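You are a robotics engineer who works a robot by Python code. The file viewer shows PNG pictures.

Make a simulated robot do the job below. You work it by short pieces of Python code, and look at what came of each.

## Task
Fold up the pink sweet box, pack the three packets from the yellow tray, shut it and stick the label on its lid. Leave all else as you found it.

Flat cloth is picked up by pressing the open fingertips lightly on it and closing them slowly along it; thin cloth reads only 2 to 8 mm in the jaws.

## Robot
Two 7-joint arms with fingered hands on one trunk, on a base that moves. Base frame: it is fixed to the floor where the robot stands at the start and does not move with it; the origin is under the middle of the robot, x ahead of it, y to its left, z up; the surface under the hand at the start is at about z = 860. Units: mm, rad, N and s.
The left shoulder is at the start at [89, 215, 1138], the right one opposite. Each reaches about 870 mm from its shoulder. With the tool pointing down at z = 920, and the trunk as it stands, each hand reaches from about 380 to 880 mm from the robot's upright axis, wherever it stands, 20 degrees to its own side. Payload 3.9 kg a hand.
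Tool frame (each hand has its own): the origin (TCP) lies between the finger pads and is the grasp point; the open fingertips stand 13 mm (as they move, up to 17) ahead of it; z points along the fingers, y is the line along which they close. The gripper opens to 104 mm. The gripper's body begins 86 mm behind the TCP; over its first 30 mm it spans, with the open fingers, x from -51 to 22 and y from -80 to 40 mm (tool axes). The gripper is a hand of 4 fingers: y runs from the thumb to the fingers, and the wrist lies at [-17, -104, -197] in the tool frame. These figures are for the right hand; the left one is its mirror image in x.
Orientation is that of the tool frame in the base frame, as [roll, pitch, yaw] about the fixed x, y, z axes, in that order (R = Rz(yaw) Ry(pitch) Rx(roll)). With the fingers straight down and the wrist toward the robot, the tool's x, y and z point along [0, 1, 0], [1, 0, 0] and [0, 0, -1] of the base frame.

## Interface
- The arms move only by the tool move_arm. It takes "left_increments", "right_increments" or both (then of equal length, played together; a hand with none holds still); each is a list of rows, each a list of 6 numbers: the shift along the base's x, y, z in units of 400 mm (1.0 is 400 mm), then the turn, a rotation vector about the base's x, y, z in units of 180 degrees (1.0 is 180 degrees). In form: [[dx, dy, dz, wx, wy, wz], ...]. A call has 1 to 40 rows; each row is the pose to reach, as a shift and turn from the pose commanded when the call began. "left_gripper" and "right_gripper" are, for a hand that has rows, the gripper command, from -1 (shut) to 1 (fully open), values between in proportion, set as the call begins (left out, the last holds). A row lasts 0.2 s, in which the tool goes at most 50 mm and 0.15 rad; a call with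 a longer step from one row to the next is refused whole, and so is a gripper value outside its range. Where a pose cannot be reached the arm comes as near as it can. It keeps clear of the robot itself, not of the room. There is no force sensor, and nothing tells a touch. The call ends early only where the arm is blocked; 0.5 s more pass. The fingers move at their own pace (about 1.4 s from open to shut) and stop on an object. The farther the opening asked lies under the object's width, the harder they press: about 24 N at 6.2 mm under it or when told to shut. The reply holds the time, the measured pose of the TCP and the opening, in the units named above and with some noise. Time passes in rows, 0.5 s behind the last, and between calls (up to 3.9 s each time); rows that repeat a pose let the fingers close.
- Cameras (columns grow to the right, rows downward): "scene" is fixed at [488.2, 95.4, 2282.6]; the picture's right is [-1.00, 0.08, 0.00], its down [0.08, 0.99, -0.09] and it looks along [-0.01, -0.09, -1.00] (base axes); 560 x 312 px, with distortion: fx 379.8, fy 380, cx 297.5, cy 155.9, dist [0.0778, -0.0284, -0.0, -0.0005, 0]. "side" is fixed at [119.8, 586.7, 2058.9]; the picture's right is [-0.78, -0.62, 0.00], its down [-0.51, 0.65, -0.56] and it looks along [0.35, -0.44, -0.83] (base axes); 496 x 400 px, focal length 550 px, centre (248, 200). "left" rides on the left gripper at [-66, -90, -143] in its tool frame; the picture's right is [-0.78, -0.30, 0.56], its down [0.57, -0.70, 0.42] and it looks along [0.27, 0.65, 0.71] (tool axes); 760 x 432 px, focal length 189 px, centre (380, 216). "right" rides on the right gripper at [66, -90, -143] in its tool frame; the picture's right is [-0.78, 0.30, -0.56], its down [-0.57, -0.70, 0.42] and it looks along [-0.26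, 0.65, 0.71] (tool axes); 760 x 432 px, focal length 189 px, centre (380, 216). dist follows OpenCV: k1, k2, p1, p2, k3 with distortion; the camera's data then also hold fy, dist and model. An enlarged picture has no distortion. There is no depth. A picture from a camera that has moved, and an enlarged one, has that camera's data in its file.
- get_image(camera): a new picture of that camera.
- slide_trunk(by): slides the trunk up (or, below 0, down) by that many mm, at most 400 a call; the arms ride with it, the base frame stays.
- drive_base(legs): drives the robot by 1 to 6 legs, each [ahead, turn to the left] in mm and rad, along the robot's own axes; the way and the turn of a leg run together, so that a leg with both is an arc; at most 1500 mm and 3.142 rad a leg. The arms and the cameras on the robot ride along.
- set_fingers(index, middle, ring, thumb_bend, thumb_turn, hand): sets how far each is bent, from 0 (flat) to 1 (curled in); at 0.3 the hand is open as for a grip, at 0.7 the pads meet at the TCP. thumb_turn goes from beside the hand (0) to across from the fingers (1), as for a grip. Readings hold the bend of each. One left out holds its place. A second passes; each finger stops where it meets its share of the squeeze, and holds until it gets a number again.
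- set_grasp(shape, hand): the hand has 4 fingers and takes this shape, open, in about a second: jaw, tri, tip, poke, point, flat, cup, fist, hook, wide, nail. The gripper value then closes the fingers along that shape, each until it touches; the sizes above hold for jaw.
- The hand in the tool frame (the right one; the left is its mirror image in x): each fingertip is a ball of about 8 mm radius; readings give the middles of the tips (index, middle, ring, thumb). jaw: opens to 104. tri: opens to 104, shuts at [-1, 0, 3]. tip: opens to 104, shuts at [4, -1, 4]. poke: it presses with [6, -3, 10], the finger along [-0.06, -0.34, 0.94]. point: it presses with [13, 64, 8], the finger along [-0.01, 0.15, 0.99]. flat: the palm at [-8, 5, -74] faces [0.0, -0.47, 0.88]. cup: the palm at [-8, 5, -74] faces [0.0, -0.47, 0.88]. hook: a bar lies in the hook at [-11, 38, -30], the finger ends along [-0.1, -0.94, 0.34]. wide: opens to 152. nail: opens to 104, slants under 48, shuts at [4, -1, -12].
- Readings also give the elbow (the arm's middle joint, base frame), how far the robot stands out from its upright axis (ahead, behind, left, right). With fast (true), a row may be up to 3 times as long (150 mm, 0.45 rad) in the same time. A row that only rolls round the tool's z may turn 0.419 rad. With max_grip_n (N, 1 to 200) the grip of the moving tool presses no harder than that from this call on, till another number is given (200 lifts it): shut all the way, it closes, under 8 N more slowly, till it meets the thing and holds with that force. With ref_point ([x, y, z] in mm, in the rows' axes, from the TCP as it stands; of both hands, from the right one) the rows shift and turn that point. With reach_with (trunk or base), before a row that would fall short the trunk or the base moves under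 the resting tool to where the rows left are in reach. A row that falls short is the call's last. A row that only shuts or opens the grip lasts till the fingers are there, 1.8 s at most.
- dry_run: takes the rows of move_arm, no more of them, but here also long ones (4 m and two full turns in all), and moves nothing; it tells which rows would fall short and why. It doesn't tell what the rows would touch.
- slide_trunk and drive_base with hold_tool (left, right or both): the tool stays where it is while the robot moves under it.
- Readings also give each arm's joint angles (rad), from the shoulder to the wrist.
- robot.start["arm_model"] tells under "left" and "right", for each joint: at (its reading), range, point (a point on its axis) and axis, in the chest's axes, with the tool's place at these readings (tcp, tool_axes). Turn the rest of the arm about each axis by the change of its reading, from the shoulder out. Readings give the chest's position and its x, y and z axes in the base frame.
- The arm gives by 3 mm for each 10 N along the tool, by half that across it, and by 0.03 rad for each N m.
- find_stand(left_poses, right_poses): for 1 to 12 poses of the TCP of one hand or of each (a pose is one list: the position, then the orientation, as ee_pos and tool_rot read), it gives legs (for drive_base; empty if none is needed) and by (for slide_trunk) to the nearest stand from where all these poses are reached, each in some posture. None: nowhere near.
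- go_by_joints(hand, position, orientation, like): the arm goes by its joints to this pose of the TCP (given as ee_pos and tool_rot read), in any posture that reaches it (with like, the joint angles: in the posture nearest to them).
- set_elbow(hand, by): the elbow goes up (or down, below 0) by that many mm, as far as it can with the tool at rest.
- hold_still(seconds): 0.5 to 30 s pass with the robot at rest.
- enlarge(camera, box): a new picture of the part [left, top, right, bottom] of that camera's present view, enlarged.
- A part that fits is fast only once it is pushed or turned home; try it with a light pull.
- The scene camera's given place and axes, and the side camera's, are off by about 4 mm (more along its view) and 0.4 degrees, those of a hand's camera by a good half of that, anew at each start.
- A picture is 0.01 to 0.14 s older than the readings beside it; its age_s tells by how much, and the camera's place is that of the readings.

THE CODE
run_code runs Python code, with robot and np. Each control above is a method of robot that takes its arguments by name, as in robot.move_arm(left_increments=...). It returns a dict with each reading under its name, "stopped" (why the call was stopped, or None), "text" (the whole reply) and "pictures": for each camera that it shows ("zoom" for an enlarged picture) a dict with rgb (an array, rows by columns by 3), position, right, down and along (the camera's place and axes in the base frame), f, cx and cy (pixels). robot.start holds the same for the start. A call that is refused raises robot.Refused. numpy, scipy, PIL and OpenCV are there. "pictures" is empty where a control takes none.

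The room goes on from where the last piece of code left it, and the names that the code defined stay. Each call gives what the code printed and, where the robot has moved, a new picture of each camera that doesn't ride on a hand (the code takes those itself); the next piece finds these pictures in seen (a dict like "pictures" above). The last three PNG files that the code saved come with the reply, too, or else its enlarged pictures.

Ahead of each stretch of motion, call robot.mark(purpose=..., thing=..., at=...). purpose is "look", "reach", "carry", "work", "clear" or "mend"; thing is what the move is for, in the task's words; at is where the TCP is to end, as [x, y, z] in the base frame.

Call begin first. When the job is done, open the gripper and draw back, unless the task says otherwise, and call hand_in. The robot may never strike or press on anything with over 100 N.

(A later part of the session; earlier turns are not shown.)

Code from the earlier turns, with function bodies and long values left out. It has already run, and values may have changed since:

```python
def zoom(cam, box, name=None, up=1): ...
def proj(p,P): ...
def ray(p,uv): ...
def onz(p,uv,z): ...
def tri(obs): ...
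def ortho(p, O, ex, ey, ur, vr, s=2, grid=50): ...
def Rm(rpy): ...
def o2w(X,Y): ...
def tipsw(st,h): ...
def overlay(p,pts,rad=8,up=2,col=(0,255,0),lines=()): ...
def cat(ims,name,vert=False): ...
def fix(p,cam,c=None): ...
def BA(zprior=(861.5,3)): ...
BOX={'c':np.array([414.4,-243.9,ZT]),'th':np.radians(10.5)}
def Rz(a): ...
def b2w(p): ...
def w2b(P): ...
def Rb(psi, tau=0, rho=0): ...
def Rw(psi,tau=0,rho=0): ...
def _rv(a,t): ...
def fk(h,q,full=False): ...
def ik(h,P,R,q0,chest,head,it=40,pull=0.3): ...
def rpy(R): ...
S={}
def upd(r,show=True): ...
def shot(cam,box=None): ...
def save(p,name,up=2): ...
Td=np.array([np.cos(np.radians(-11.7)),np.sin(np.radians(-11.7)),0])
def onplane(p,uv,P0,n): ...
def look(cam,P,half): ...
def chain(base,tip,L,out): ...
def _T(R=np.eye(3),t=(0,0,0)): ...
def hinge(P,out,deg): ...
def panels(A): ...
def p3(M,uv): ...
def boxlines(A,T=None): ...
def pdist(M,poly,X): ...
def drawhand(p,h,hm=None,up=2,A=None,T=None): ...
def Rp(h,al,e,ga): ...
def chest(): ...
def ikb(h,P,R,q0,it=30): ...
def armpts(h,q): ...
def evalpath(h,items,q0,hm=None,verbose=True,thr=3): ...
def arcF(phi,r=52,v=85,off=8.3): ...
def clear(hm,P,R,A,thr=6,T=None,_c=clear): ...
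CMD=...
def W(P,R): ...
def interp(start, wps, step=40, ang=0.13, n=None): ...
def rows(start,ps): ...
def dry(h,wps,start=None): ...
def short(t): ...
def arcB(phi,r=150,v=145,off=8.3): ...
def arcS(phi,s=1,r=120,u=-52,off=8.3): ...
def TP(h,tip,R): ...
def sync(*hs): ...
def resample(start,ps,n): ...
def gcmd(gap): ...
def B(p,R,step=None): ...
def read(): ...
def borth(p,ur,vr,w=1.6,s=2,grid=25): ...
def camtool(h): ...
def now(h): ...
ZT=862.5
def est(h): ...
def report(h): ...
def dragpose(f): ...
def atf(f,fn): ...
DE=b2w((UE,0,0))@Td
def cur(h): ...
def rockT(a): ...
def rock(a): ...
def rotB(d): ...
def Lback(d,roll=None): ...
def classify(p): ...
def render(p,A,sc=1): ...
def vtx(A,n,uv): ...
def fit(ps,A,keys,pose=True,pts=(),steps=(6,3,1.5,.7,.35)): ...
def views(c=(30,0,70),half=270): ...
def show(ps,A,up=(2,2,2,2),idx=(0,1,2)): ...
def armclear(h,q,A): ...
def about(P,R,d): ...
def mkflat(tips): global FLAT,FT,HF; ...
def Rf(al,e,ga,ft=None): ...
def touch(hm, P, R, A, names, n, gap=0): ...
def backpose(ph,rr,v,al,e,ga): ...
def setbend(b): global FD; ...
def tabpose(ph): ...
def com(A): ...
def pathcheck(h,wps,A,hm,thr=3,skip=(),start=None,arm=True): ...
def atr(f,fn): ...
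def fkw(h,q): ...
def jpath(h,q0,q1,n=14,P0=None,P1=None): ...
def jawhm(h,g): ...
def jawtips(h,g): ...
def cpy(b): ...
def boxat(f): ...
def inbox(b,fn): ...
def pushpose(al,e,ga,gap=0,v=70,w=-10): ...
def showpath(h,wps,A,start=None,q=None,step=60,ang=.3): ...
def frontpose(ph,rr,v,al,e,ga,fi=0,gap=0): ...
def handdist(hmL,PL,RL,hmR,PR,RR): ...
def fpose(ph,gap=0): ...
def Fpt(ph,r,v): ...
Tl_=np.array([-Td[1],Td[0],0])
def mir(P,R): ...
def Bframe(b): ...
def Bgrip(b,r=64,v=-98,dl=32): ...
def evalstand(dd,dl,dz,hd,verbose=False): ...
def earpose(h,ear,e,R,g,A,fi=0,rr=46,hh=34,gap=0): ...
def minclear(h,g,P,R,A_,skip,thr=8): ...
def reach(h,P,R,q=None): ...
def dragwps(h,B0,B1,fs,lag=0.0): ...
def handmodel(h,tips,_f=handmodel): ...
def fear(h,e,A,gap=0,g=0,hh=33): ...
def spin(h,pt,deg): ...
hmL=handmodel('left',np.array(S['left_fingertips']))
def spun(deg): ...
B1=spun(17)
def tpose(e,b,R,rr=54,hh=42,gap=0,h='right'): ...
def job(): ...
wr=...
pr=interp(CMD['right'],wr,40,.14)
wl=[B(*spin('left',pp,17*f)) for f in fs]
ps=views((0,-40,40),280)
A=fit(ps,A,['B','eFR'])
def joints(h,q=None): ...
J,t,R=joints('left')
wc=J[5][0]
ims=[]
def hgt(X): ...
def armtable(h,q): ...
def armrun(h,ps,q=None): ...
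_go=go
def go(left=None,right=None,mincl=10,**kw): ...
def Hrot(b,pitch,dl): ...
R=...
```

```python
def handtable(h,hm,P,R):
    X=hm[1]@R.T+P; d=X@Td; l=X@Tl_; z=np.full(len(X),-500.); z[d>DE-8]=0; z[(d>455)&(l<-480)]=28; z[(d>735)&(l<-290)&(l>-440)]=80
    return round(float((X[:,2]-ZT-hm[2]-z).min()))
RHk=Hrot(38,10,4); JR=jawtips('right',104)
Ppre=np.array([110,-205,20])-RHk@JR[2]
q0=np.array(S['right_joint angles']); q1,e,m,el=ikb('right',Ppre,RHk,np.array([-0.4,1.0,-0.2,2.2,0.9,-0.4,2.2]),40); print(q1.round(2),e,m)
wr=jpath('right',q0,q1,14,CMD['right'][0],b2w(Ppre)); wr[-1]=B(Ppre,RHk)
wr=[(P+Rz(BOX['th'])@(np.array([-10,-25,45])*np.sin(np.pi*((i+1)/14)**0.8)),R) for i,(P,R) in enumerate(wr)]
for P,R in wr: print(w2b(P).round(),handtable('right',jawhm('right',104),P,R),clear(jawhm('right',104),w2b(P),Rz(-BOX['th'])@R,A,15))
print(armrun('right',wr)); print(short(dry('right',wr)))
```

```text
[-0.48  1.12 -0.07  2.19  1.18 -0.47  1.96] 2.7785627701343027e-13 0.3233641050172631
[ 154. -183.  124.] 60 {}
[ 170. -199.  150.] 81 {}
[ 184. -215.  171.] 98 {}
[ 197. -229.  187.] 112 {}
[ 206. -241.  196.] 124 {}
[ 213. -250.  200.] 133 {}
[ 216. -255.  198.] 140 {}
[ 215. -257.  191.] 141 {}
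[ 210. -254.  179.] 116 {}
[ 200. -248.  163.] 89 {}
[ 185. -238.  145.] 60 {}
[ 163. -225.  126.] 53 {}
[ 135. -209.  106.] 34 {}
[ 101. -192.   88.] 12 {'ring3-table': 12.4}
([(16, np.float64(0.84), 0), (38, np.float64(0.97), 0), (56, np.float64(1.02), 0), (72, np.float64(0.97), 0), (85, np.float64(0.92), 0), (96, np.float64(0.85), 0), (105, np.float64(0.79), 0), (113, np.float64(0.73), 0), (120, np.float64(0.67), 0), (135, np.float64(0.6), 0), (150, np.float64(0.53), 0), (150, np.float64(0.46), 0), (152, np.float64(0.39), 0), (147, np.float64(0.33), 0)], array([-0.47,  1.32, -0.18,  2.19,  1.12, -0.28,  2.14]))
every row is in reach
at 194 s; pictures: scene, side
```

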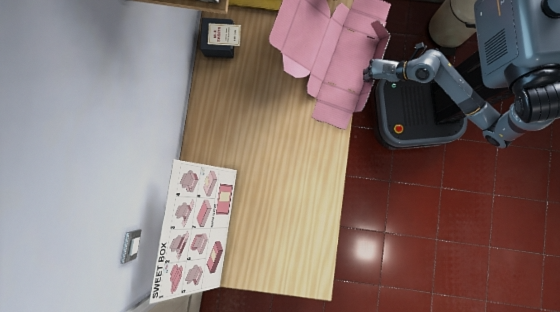

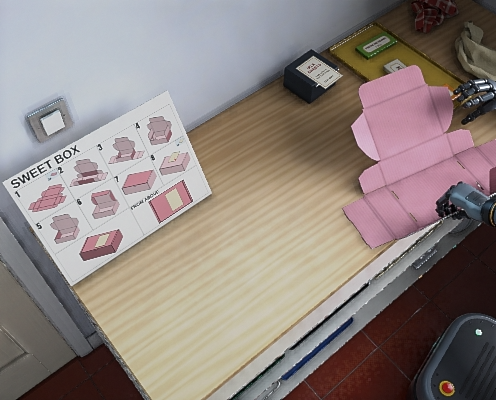

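```python
wr=jpath('right',q0,q1,14,CMD['right'][0],b2w(Ppre)); wr[-1]=B(Ppre,RHk)
wr=[(P+Rz(BOX['th'])@(np.array([-35,0,5])*np.sin(np.pi*((i+1)/14))),R) for i,(P,R) in enumerate(wr)]
ok=all(not [k for k in clear(jawhm('right',104),w2b(P),Rz(-BOX['th'])@R,A,10)] for P,R in wr); print(ok,[handtable('right',jawhm('right',104),P,R) for P,R in wr])
if ok:
    robot.mark(purpose='reach',thing='right back ear of the sweet box',at=wr[-1][0].tolist())
    go(right=wr,step=50,ang=.15)
    ps=views((0,-40,40),280); A=fit(ps,A,['B','eFR']); show(ps,A,idx=(0,2,3)); report('right'); print(np.degrees(BOX['th']))
```

```text
True [45, 56, 66, 75, 84, 93, 101, 105, 85, 63, 40, 46, 27, 12]
right arm over table 2 margin 0.32
t 199.9 rows 28
right tcp [  99.9 -194.    86.5] err [-0.6 -1.6 -1.2] [ 0.3  0.4 -0.2] gap 103.9 tips [[145.1, -200.3, 47.5], [128.3, -201.3, 33.5], [108.9, -206.4, 19.0], [63.7, -182.5, 132.7]] q [-0.42  1.48 -0.34  2.17  0.83 -0.1   2.5 ]
{'B': 37.9, 'lid': 0.0, 'wL': 17, 'wR': 0, 'tuck': 0, 'SL': 0, 'SR': 0, 'F': 68, 'eFL': 0.0, 'eFR': 59.2, 'eBR': 3.0} shift [1.6 0.5 0. ] dth 1.67 edge u -29.7
right tcp [  92.6 -197.3   86.5] err [-0.7 -1.5 -1.2] [ 0.3  0.4 -0.2] gap 103.9 tips [[137.6, -205.0, 47.5], [120.7, -205.4, 33.5], [101.2, -210.0, 19.0], [56.7, -184.8, 132.7]] q [-0.42  1.48 -0.34  2.17  0.83 -0.1   2.5 ]
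-23.224999999999998
at 200 s; pictures: scene, side, a.png, b.png, c.png
```

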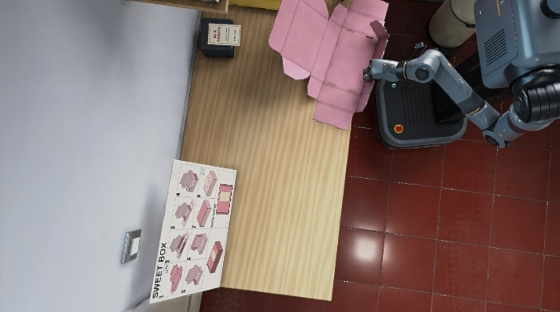

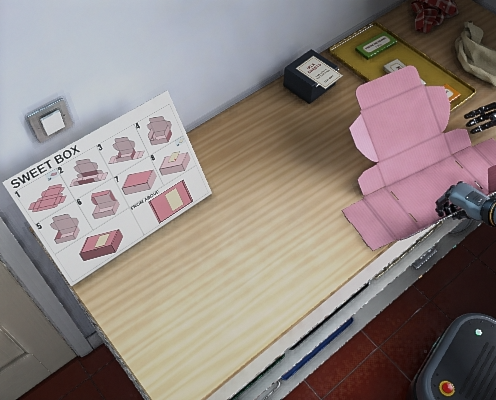

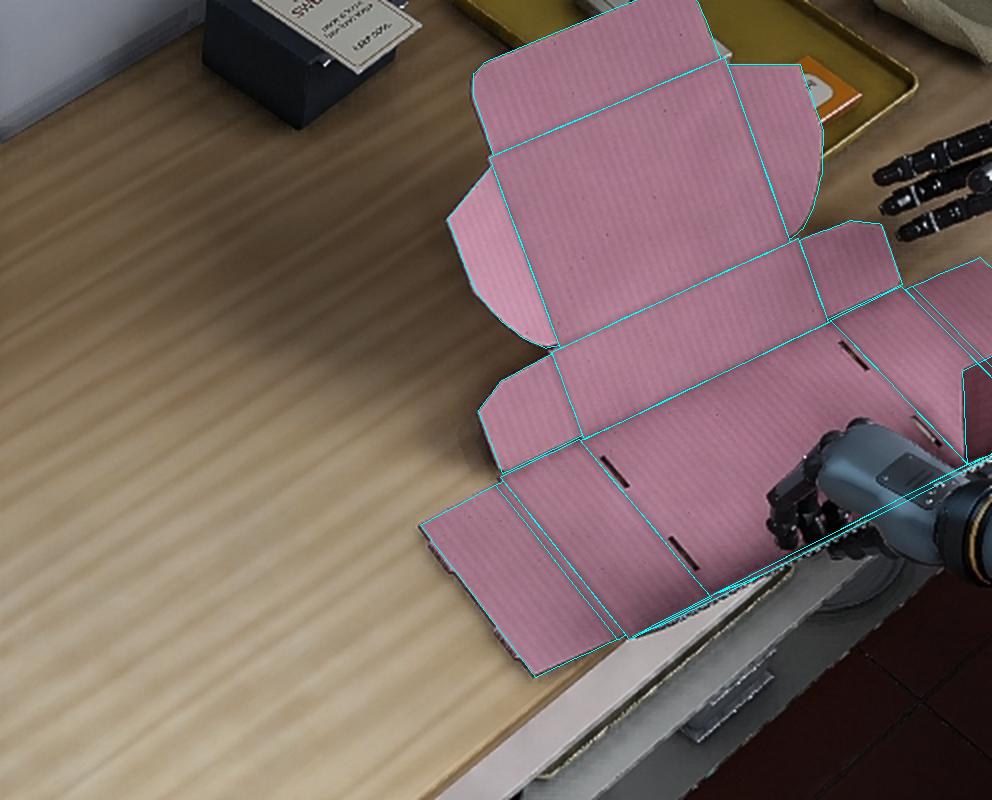

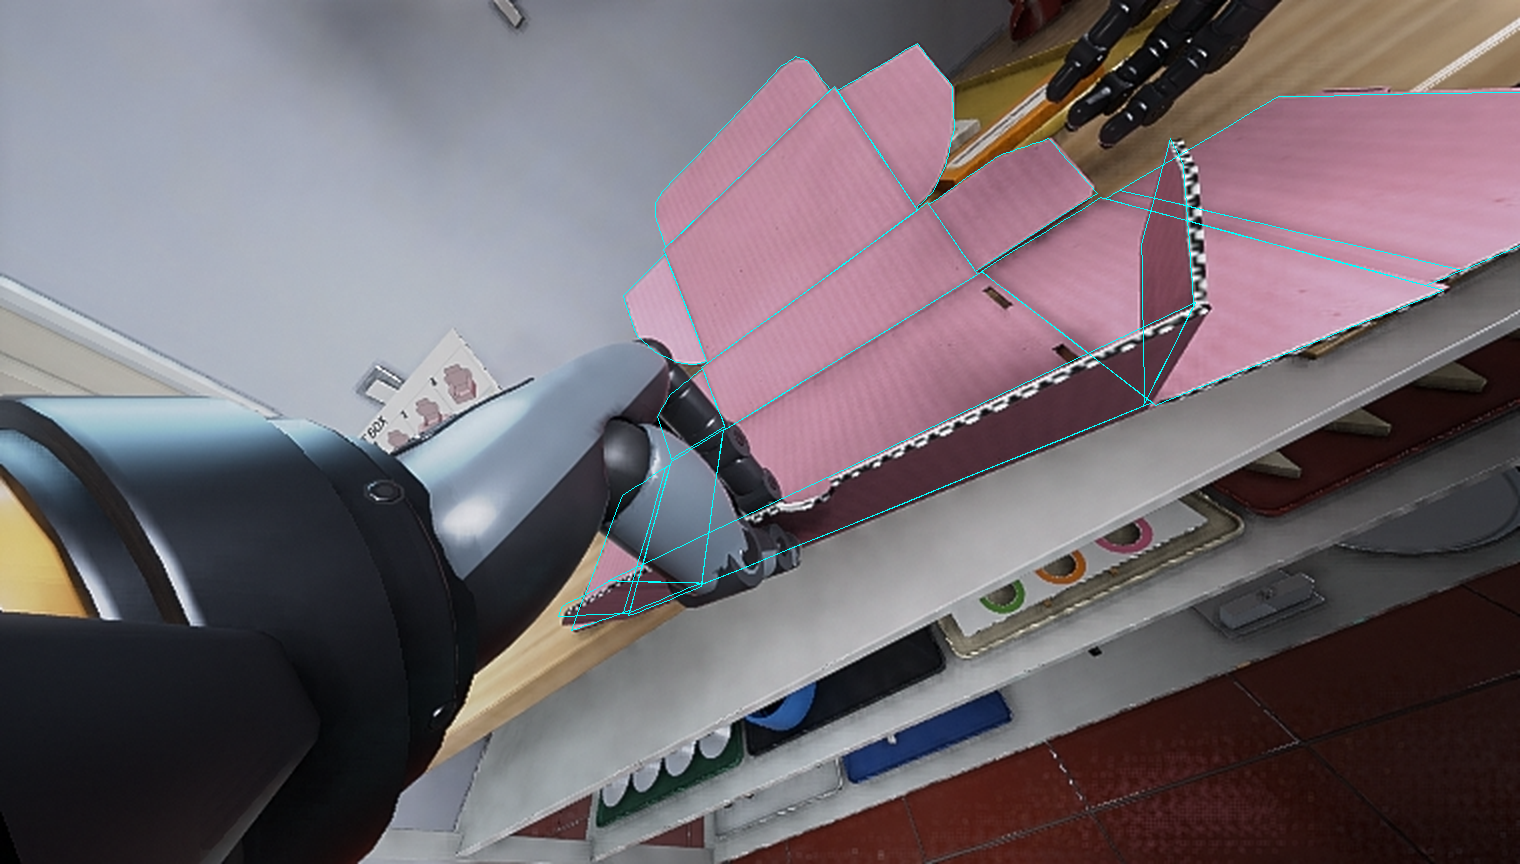

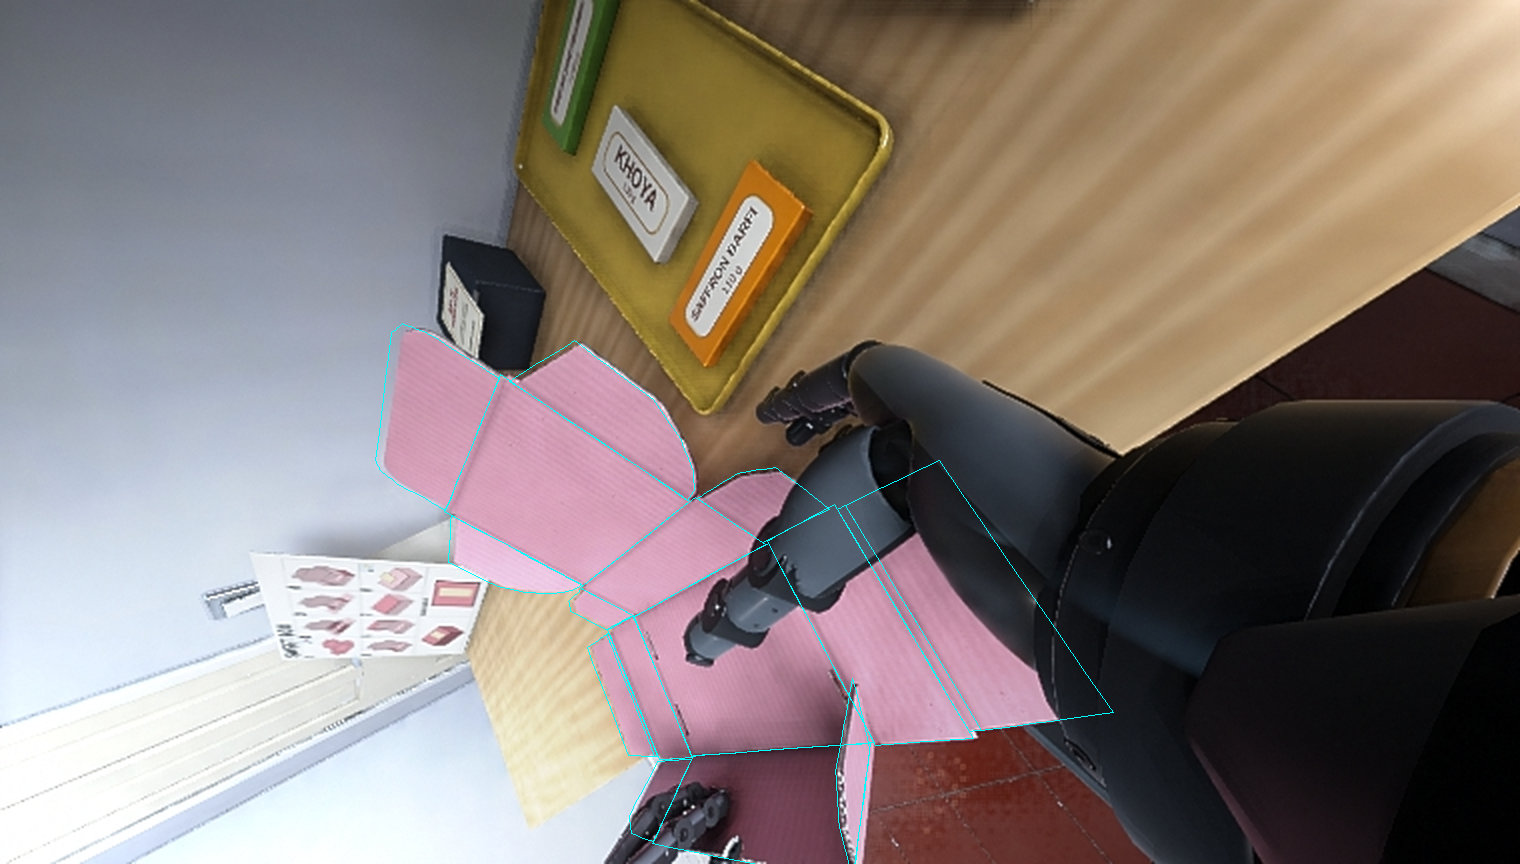

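```python
RHk=Hrot(38,13,3)
def ringat(p,R=None,fi=2,g=104,h='right'): R=RHk if R is None else R; return np.array(p,float)-R@jawtips(h,g)[fi],R
pts=[(113,-195,13),(112,-167,13),(99,-166,20),(86,-164,28),(72,-158,36),(60,-150,42)]
print([clear(jawhm('right',104),*ringat(p),A,3) for p in pts[:2]])
wr=[B(*ringat(p)) for p in pts]
robot.mark(purpose='work',thing='right back ear of the sweet box',at=wr[-1][0].tolist())
go(right=wr,step=20)
A.update(B=55,eBR=45)
ps=views((0,-40,40),280); A=fit(ps,A,['B','eBR']); show(ps,A,idx=(0,2,3)); report('right'); print(np.degrees(BOX['th']))
```

```text
[{}, {'ring2-eBR': 0.6, 'ring3-eBR': 2.8}]
right arm over table 144 margin 0.14
t 201.9 rows 8
right tcp [  51.7 -136.9  107. ] err [ 0.7 -2.  -2.2] [ 0.2  0.  -0. ] gap 103.9 tips [[96.9, -146.4, 68.7], [80.2, -147.0, 54.6], [60.7, -151.8, 40.0], [14.6, -121.7, 153.5]] q [-0.44  1.23 -0.31  2.33  0.5  -0.42  2.64]
{'B': 51.2, 'lid': 0.0, 'wL': 17, 'wR': 0, 'tuck': 0, 'SL': 0, 'SR': 0, 'F': 68, 'eFL': 0.0, 'eFR': 59.2, 'eBR': 49.9} shift [-1.9  0.5  0. ] dth -0.37 edge u -28.0
right tcp [  54.5 -137.1  107. ] err [ 0.8 -1.9 -2.2] [ 0.2  0.  -0. ] gap 103.9 tips [[99.7, -146.2, 68.7], [83.0, -147.0, 54.6], [63.6, -151.9, 40.0], [17.2, -122.0, 153.5]] q [-0.44  1.23 -0.31  2.33  0.5  -0.42  2.64]
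-23.599999999999994
at 202 s; pictures: scene, side, a.png, b.png, c.png
```

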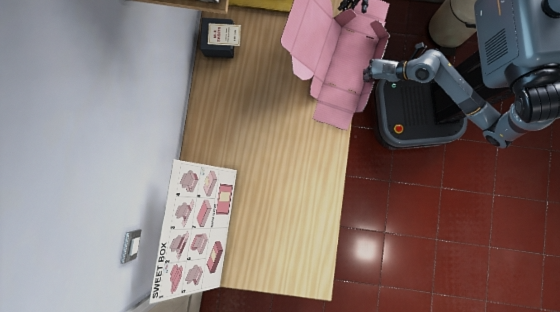

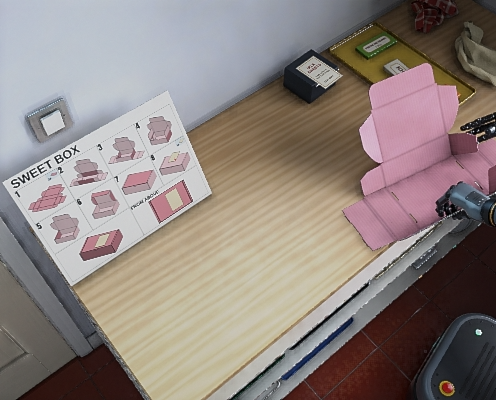

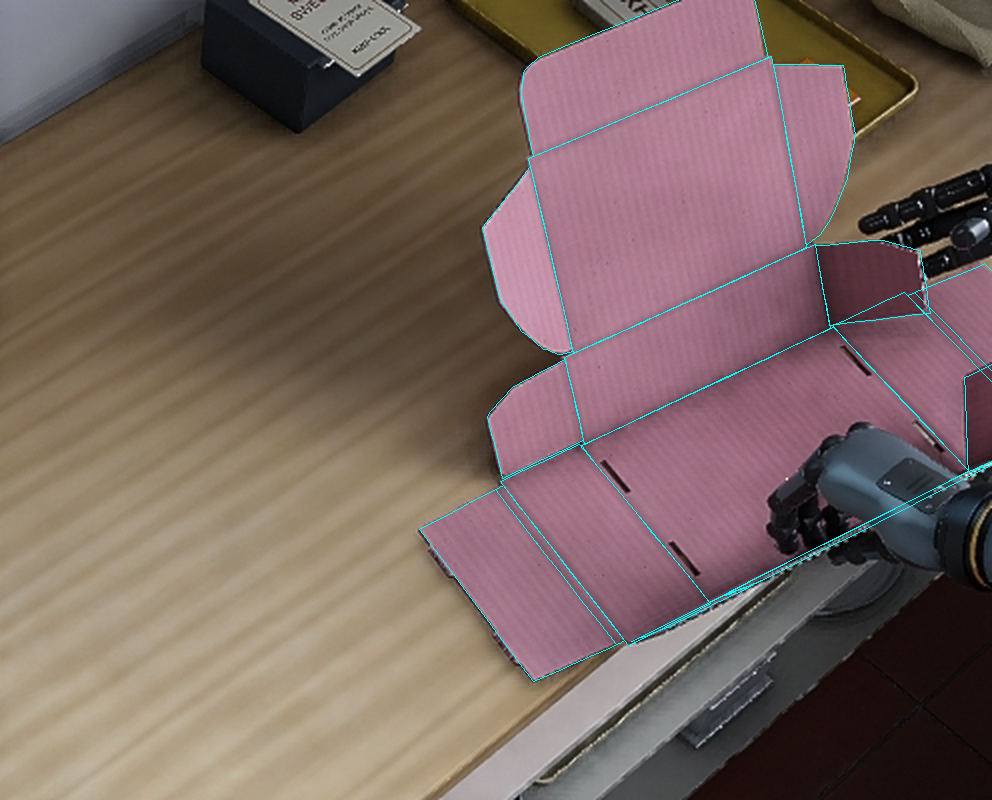

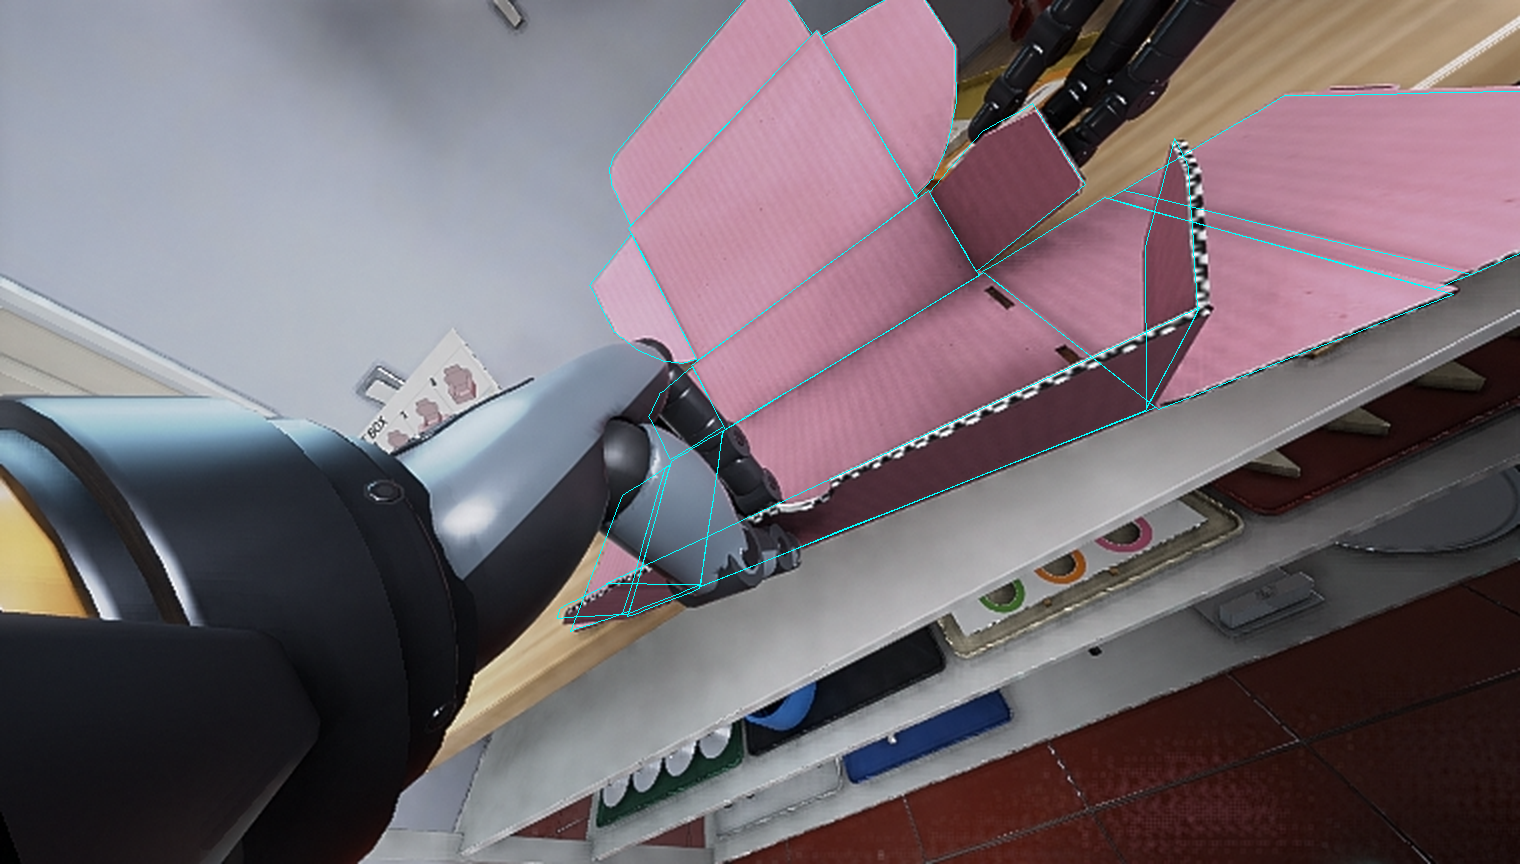

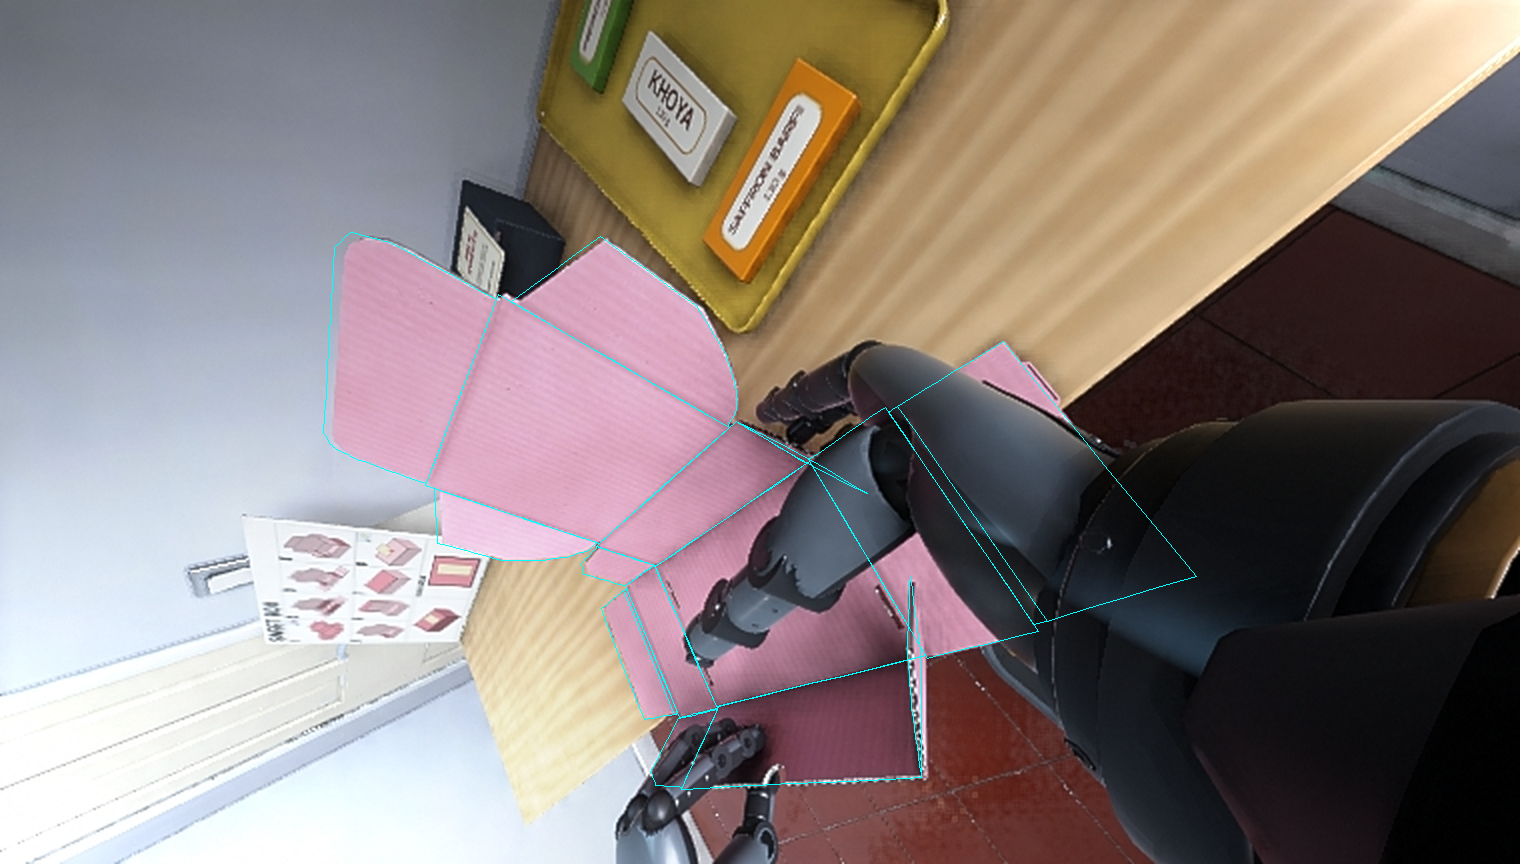

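```python
RHk2=Hrot(42,10,0)
ps_=[earpose('right','eBR',e,RHk2,104,dict(A,B=b),2,rr,hh) for e,b,rr,hh in ((68,48,50,21),(88,43,48,21),(108,37,46,21),(129,32,45,21))]
for P,R,A_ in ps_: print((P+R@JR[2]).round(),clear(jawhm('right',104),P,R,A_,8),handdist(hmL,*cur('left'),jawhm('right',104),P,R))
wr=[B(P,R) for P,R,_ in ps_]
go(right=wr,step=25)
A.update(B=33,eBR=122)
ps=views((0,-40,40),280); A=fit(ps,A,['B','eBR']); show(ps,A,idx=(0,2,3)); report('right'); print(np.degrees(BOX['th']))
```

```text
[  56. -141.   45.] {'index3-eBR': 2.3, 'middle3-eBR': 0.0, 'ring3-eBR': 2.2} (141, 'index1', 'th3')
[  56. -126.   50.] {'index3-eBR': 2.0, 'middle3-eBR': 0.0, 'ring3-eBR': 3.6} (129, 'index1', 'th3')
[  62. -109.   51.] {'index3-eBR': 3.4, 'middle3-eBR': 0.0, 'ring3-eBR': 3.0} (117, 'index1', 'th3')
[ 70. -91.  47.] {'index3-eBR': 5.3, 'middle3-eBR': 0.0, 'ring3-eBR': 0.6} (107, 'index1', 'th3')
right arm over table 226 margin 0.14
t 203.2 rows 4
right tcp [ 56.6 -82.3 112.5] err [ 0.4 -1.8 -1.4] [ 0.2  0.2 -0. ] gap 103.5 tips [[104.2, -89.3, 76.6], [88.0, -87.8, 61.6], [69.7, -92.3, 45.1], [16.8, -71.3, 156.7]] q [-0.31  0.97 -0.42  2.29  0.34 -0.51  2.6 ]
{'B': 51.7, 'lid': 0.0, 'wL': 17, 'wR': 0, 'tuck': 0, 'SL': 0, 'SR': 0, 'F': 68, 'eFL': 0.0, 'eFR': 59.2, 'eBR': 88.3} shift [ 5.1 19.2  0. ] dth 12.55 edge u -37.0
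right tcp [  28.2 -110.3  112.5] err [-0.  -1.8 -1.4] [ 0.3  0.2 -0. ] gap 103.5 tips [[73.1, -127.5, 76.6], [57.6, -122.5, 61.6], [38.8, -122.9, 45.1], [-8.3, -90.9, 156.7]] q [-0.31  0.97 -0.42  2.29  0.34 -0.51  2.6 ]
-11.049999999999999
at 203 s; pictures: scene, side, a.png, b.png, c.png
```

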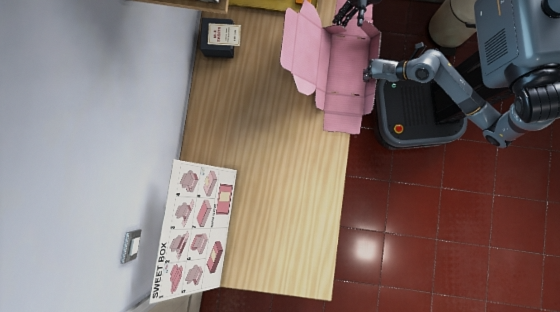

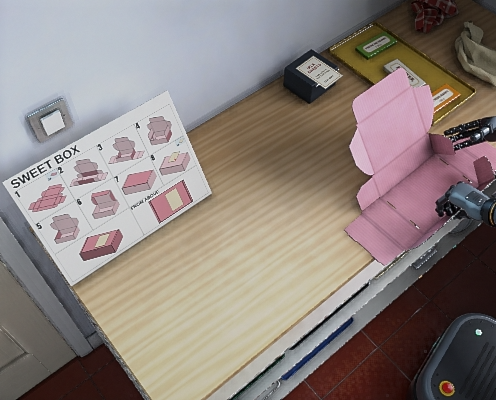

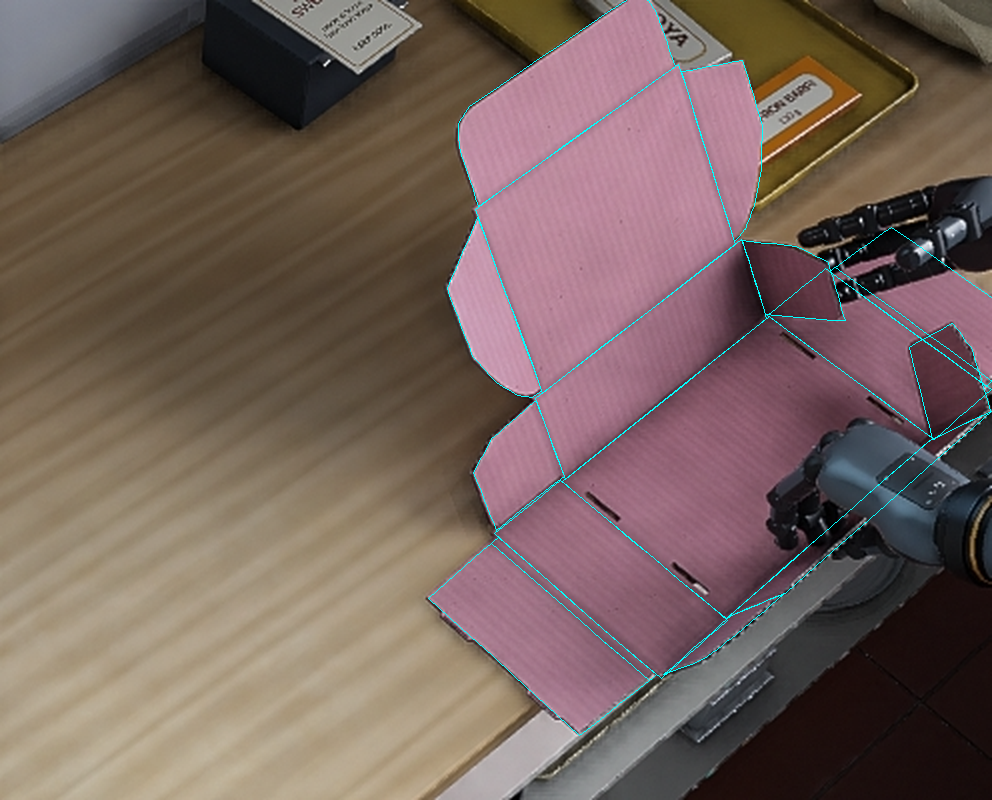

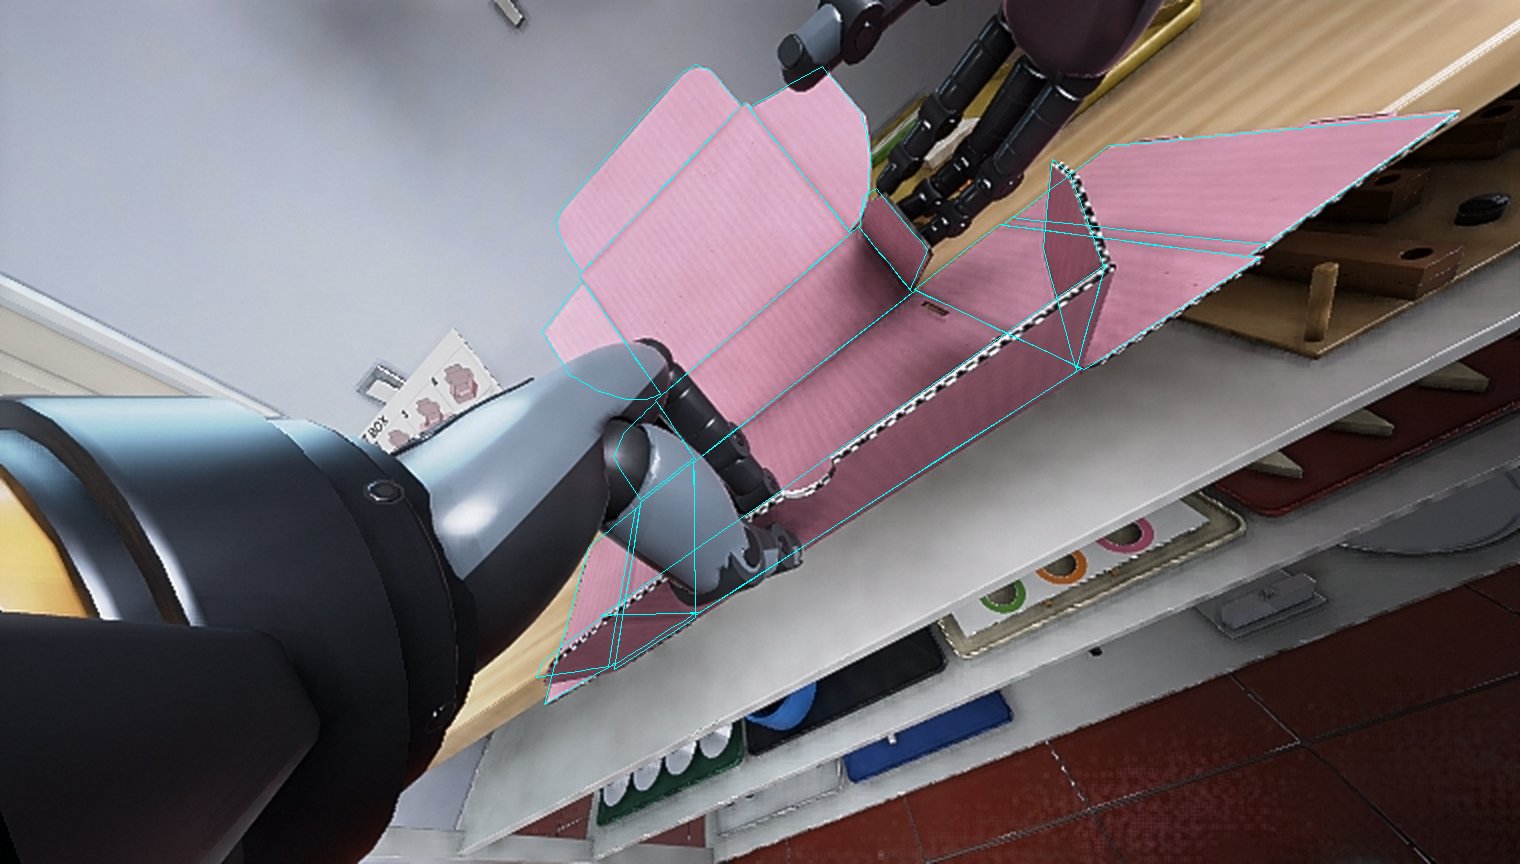

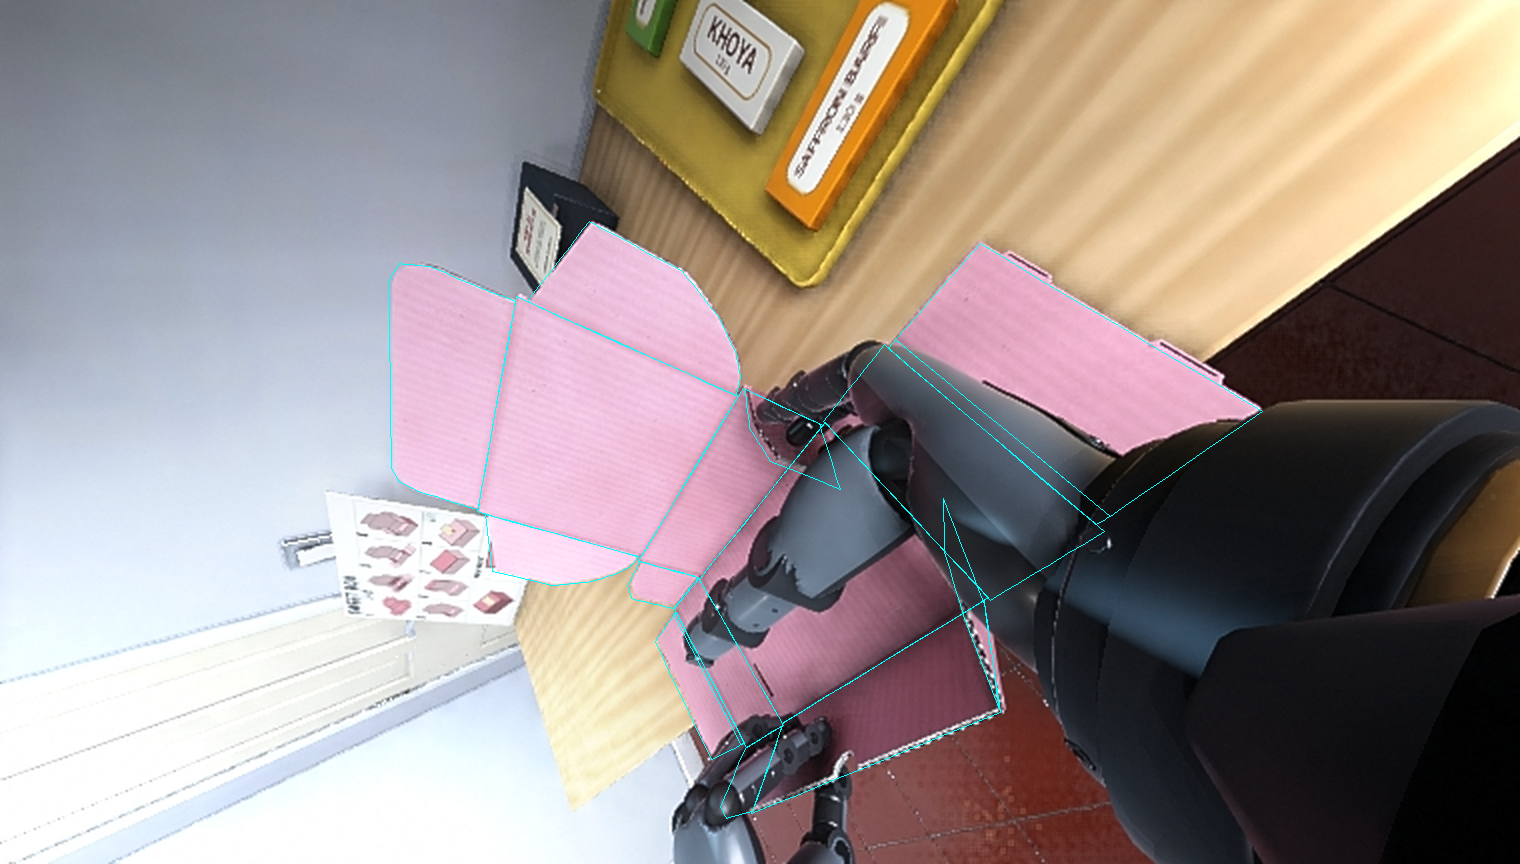

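```python
FLe=np.array([[13,104,-22],[-10,106,-22],[-36,104,-25],[0,-100,-22.]])
Rpre=Hrot(44,-12,0); Ppre=np.array([108,-188,30])-Rpre@FLe[2]
A2=dict(A,B=40,eBR=48)
print(Ppre,(JR@Rpre.T+Ppre).round(),(FLe@Rpre.T+Ppre).round())
for hm in (jawhm('right',104),handmodel('right',FLe)): print(clear(hm,Ppre,Rpre,A2,15),handtable('right',hm,*B(Ppre,Rpre)))
Pc,Rc=cur('right'); wr=[B(Pc+[4,-35,-2],Rc),B(Ppre,Rpre)]
print(armrun('right',interp(CMD['right'],wr))); print(short(dry('right',wr)))
```

```text
[  59.62 -185.17  131.92] [[ 108. -170.   99.]
 [  92. -169.   83.]
 [  75. -172.   65.]
 [  19. -197.  174.]] [[ 143. -185.   64.]
 [ 128. -185.   47.]
 [ 108. -188.   30.]
 [  -5. -227.  199.]]
{'middle3-eBR': 9.8, 'ring3-eBR': 5.7} 55
{} 22
([(225, np.float64(0.21), 0), (221, np.float64(0.26), 0), (134, np.float64(0.31), 0), (120, np.float64(0.44), 0), (110, np.float64(0.57), 0), (100, np.float64(0.7), 0)], array([-0.14,  0.89,  0.02,  1.81,  2.06, -0.97,  1.02]))
every row is in reach
at 203 s; pictures: scene, side
```

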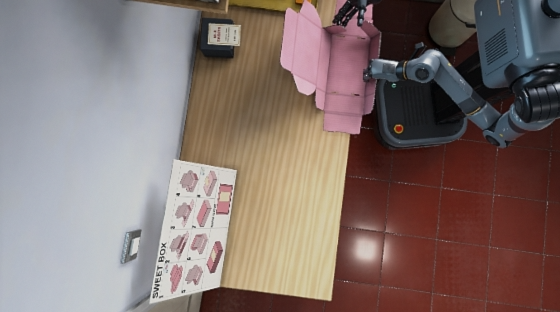

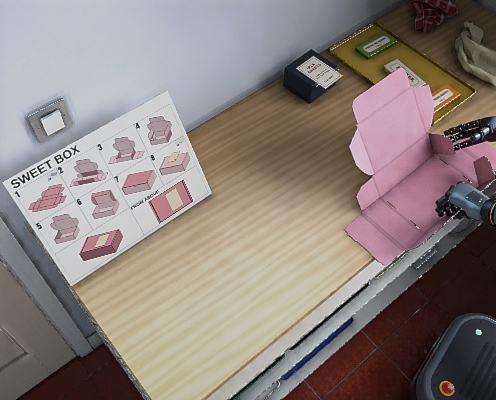

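```python
wr=[B(Pc+[4,-38,-2],Rc),B(Ppre+[0,-7,0],Rpre)]
robot.mark(purpose='reach',thing='back and front walls of the sweet box',at=wr[-1][0].tolist())
go(right=wr,step=40,ang=.14)
r=robot.set_fingers(index=0.04,middle=0.04,ring=0.04,thumb_bend=0.0,thumb_turn=1.0,hand='right'); upd(r,False); print(S['right_fingertips'],S['right_bend'])
A.update(B=40,eBR=48)
ps=views((0,-40,40),280); A=fit(ps,A,['B','eBR','eFR']); show(ps,A,idx=(0,2,3)); report('right'); print(np.degrees(BOX['th']))
```

```text
right arm over table 96 margin 0.16
t 204.7 rows 5
right tcp [  59.2 -192.9  130.1] err [-0.4 -0.7 -1.8] [ 0.1  0.3 -0.1] gap 103.8 tips [[106.9, -177.6, 97.0], [91.4, -176.6, 80.1], [74.3, -180.1, 63.5], [18.0, -204.8, 172.8]] q [ 0.45  1.52 -1.28  1.73  0.35  0.74  2.97]
[[13.0, 68.8, -2.3], [-10.3, 92.7, -10.1], [-38.5, 92.7, -18.6], [1.7, -77.9, -7.3]] [0.22, 0.09, 0.04, 0.05, 0.95]
{'B': 41.4, 'lid': 0.0, 'wL': 17, 'wR': 0, 'tuck': 0, 'SL': 0, 'SR': 0, 'F': 68, 'eFL': 0.0, 'eFR': 58.6, 'eBR': 41.0} shift [-0.1 -1.9  0. ] dth -0.75 edge u -36.9
right tcp [  62.1 -189.3  130.7] err [-0.1  0.1 -1.2] [0.  0.2 0. ] gap 132.2 tips [[118.2, -176.5, 90.8], [118.7, -179.2, 56.6], [99.7, -187.7, 35.8], [12.0, -213.4, 185.8]] q [ 0.45  1.52 -1.28  1.73  0.35  0.74  2.97]
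-11.799999999999999
at 206 s; pictures: scene, side, a.png, b.png, c.png
```

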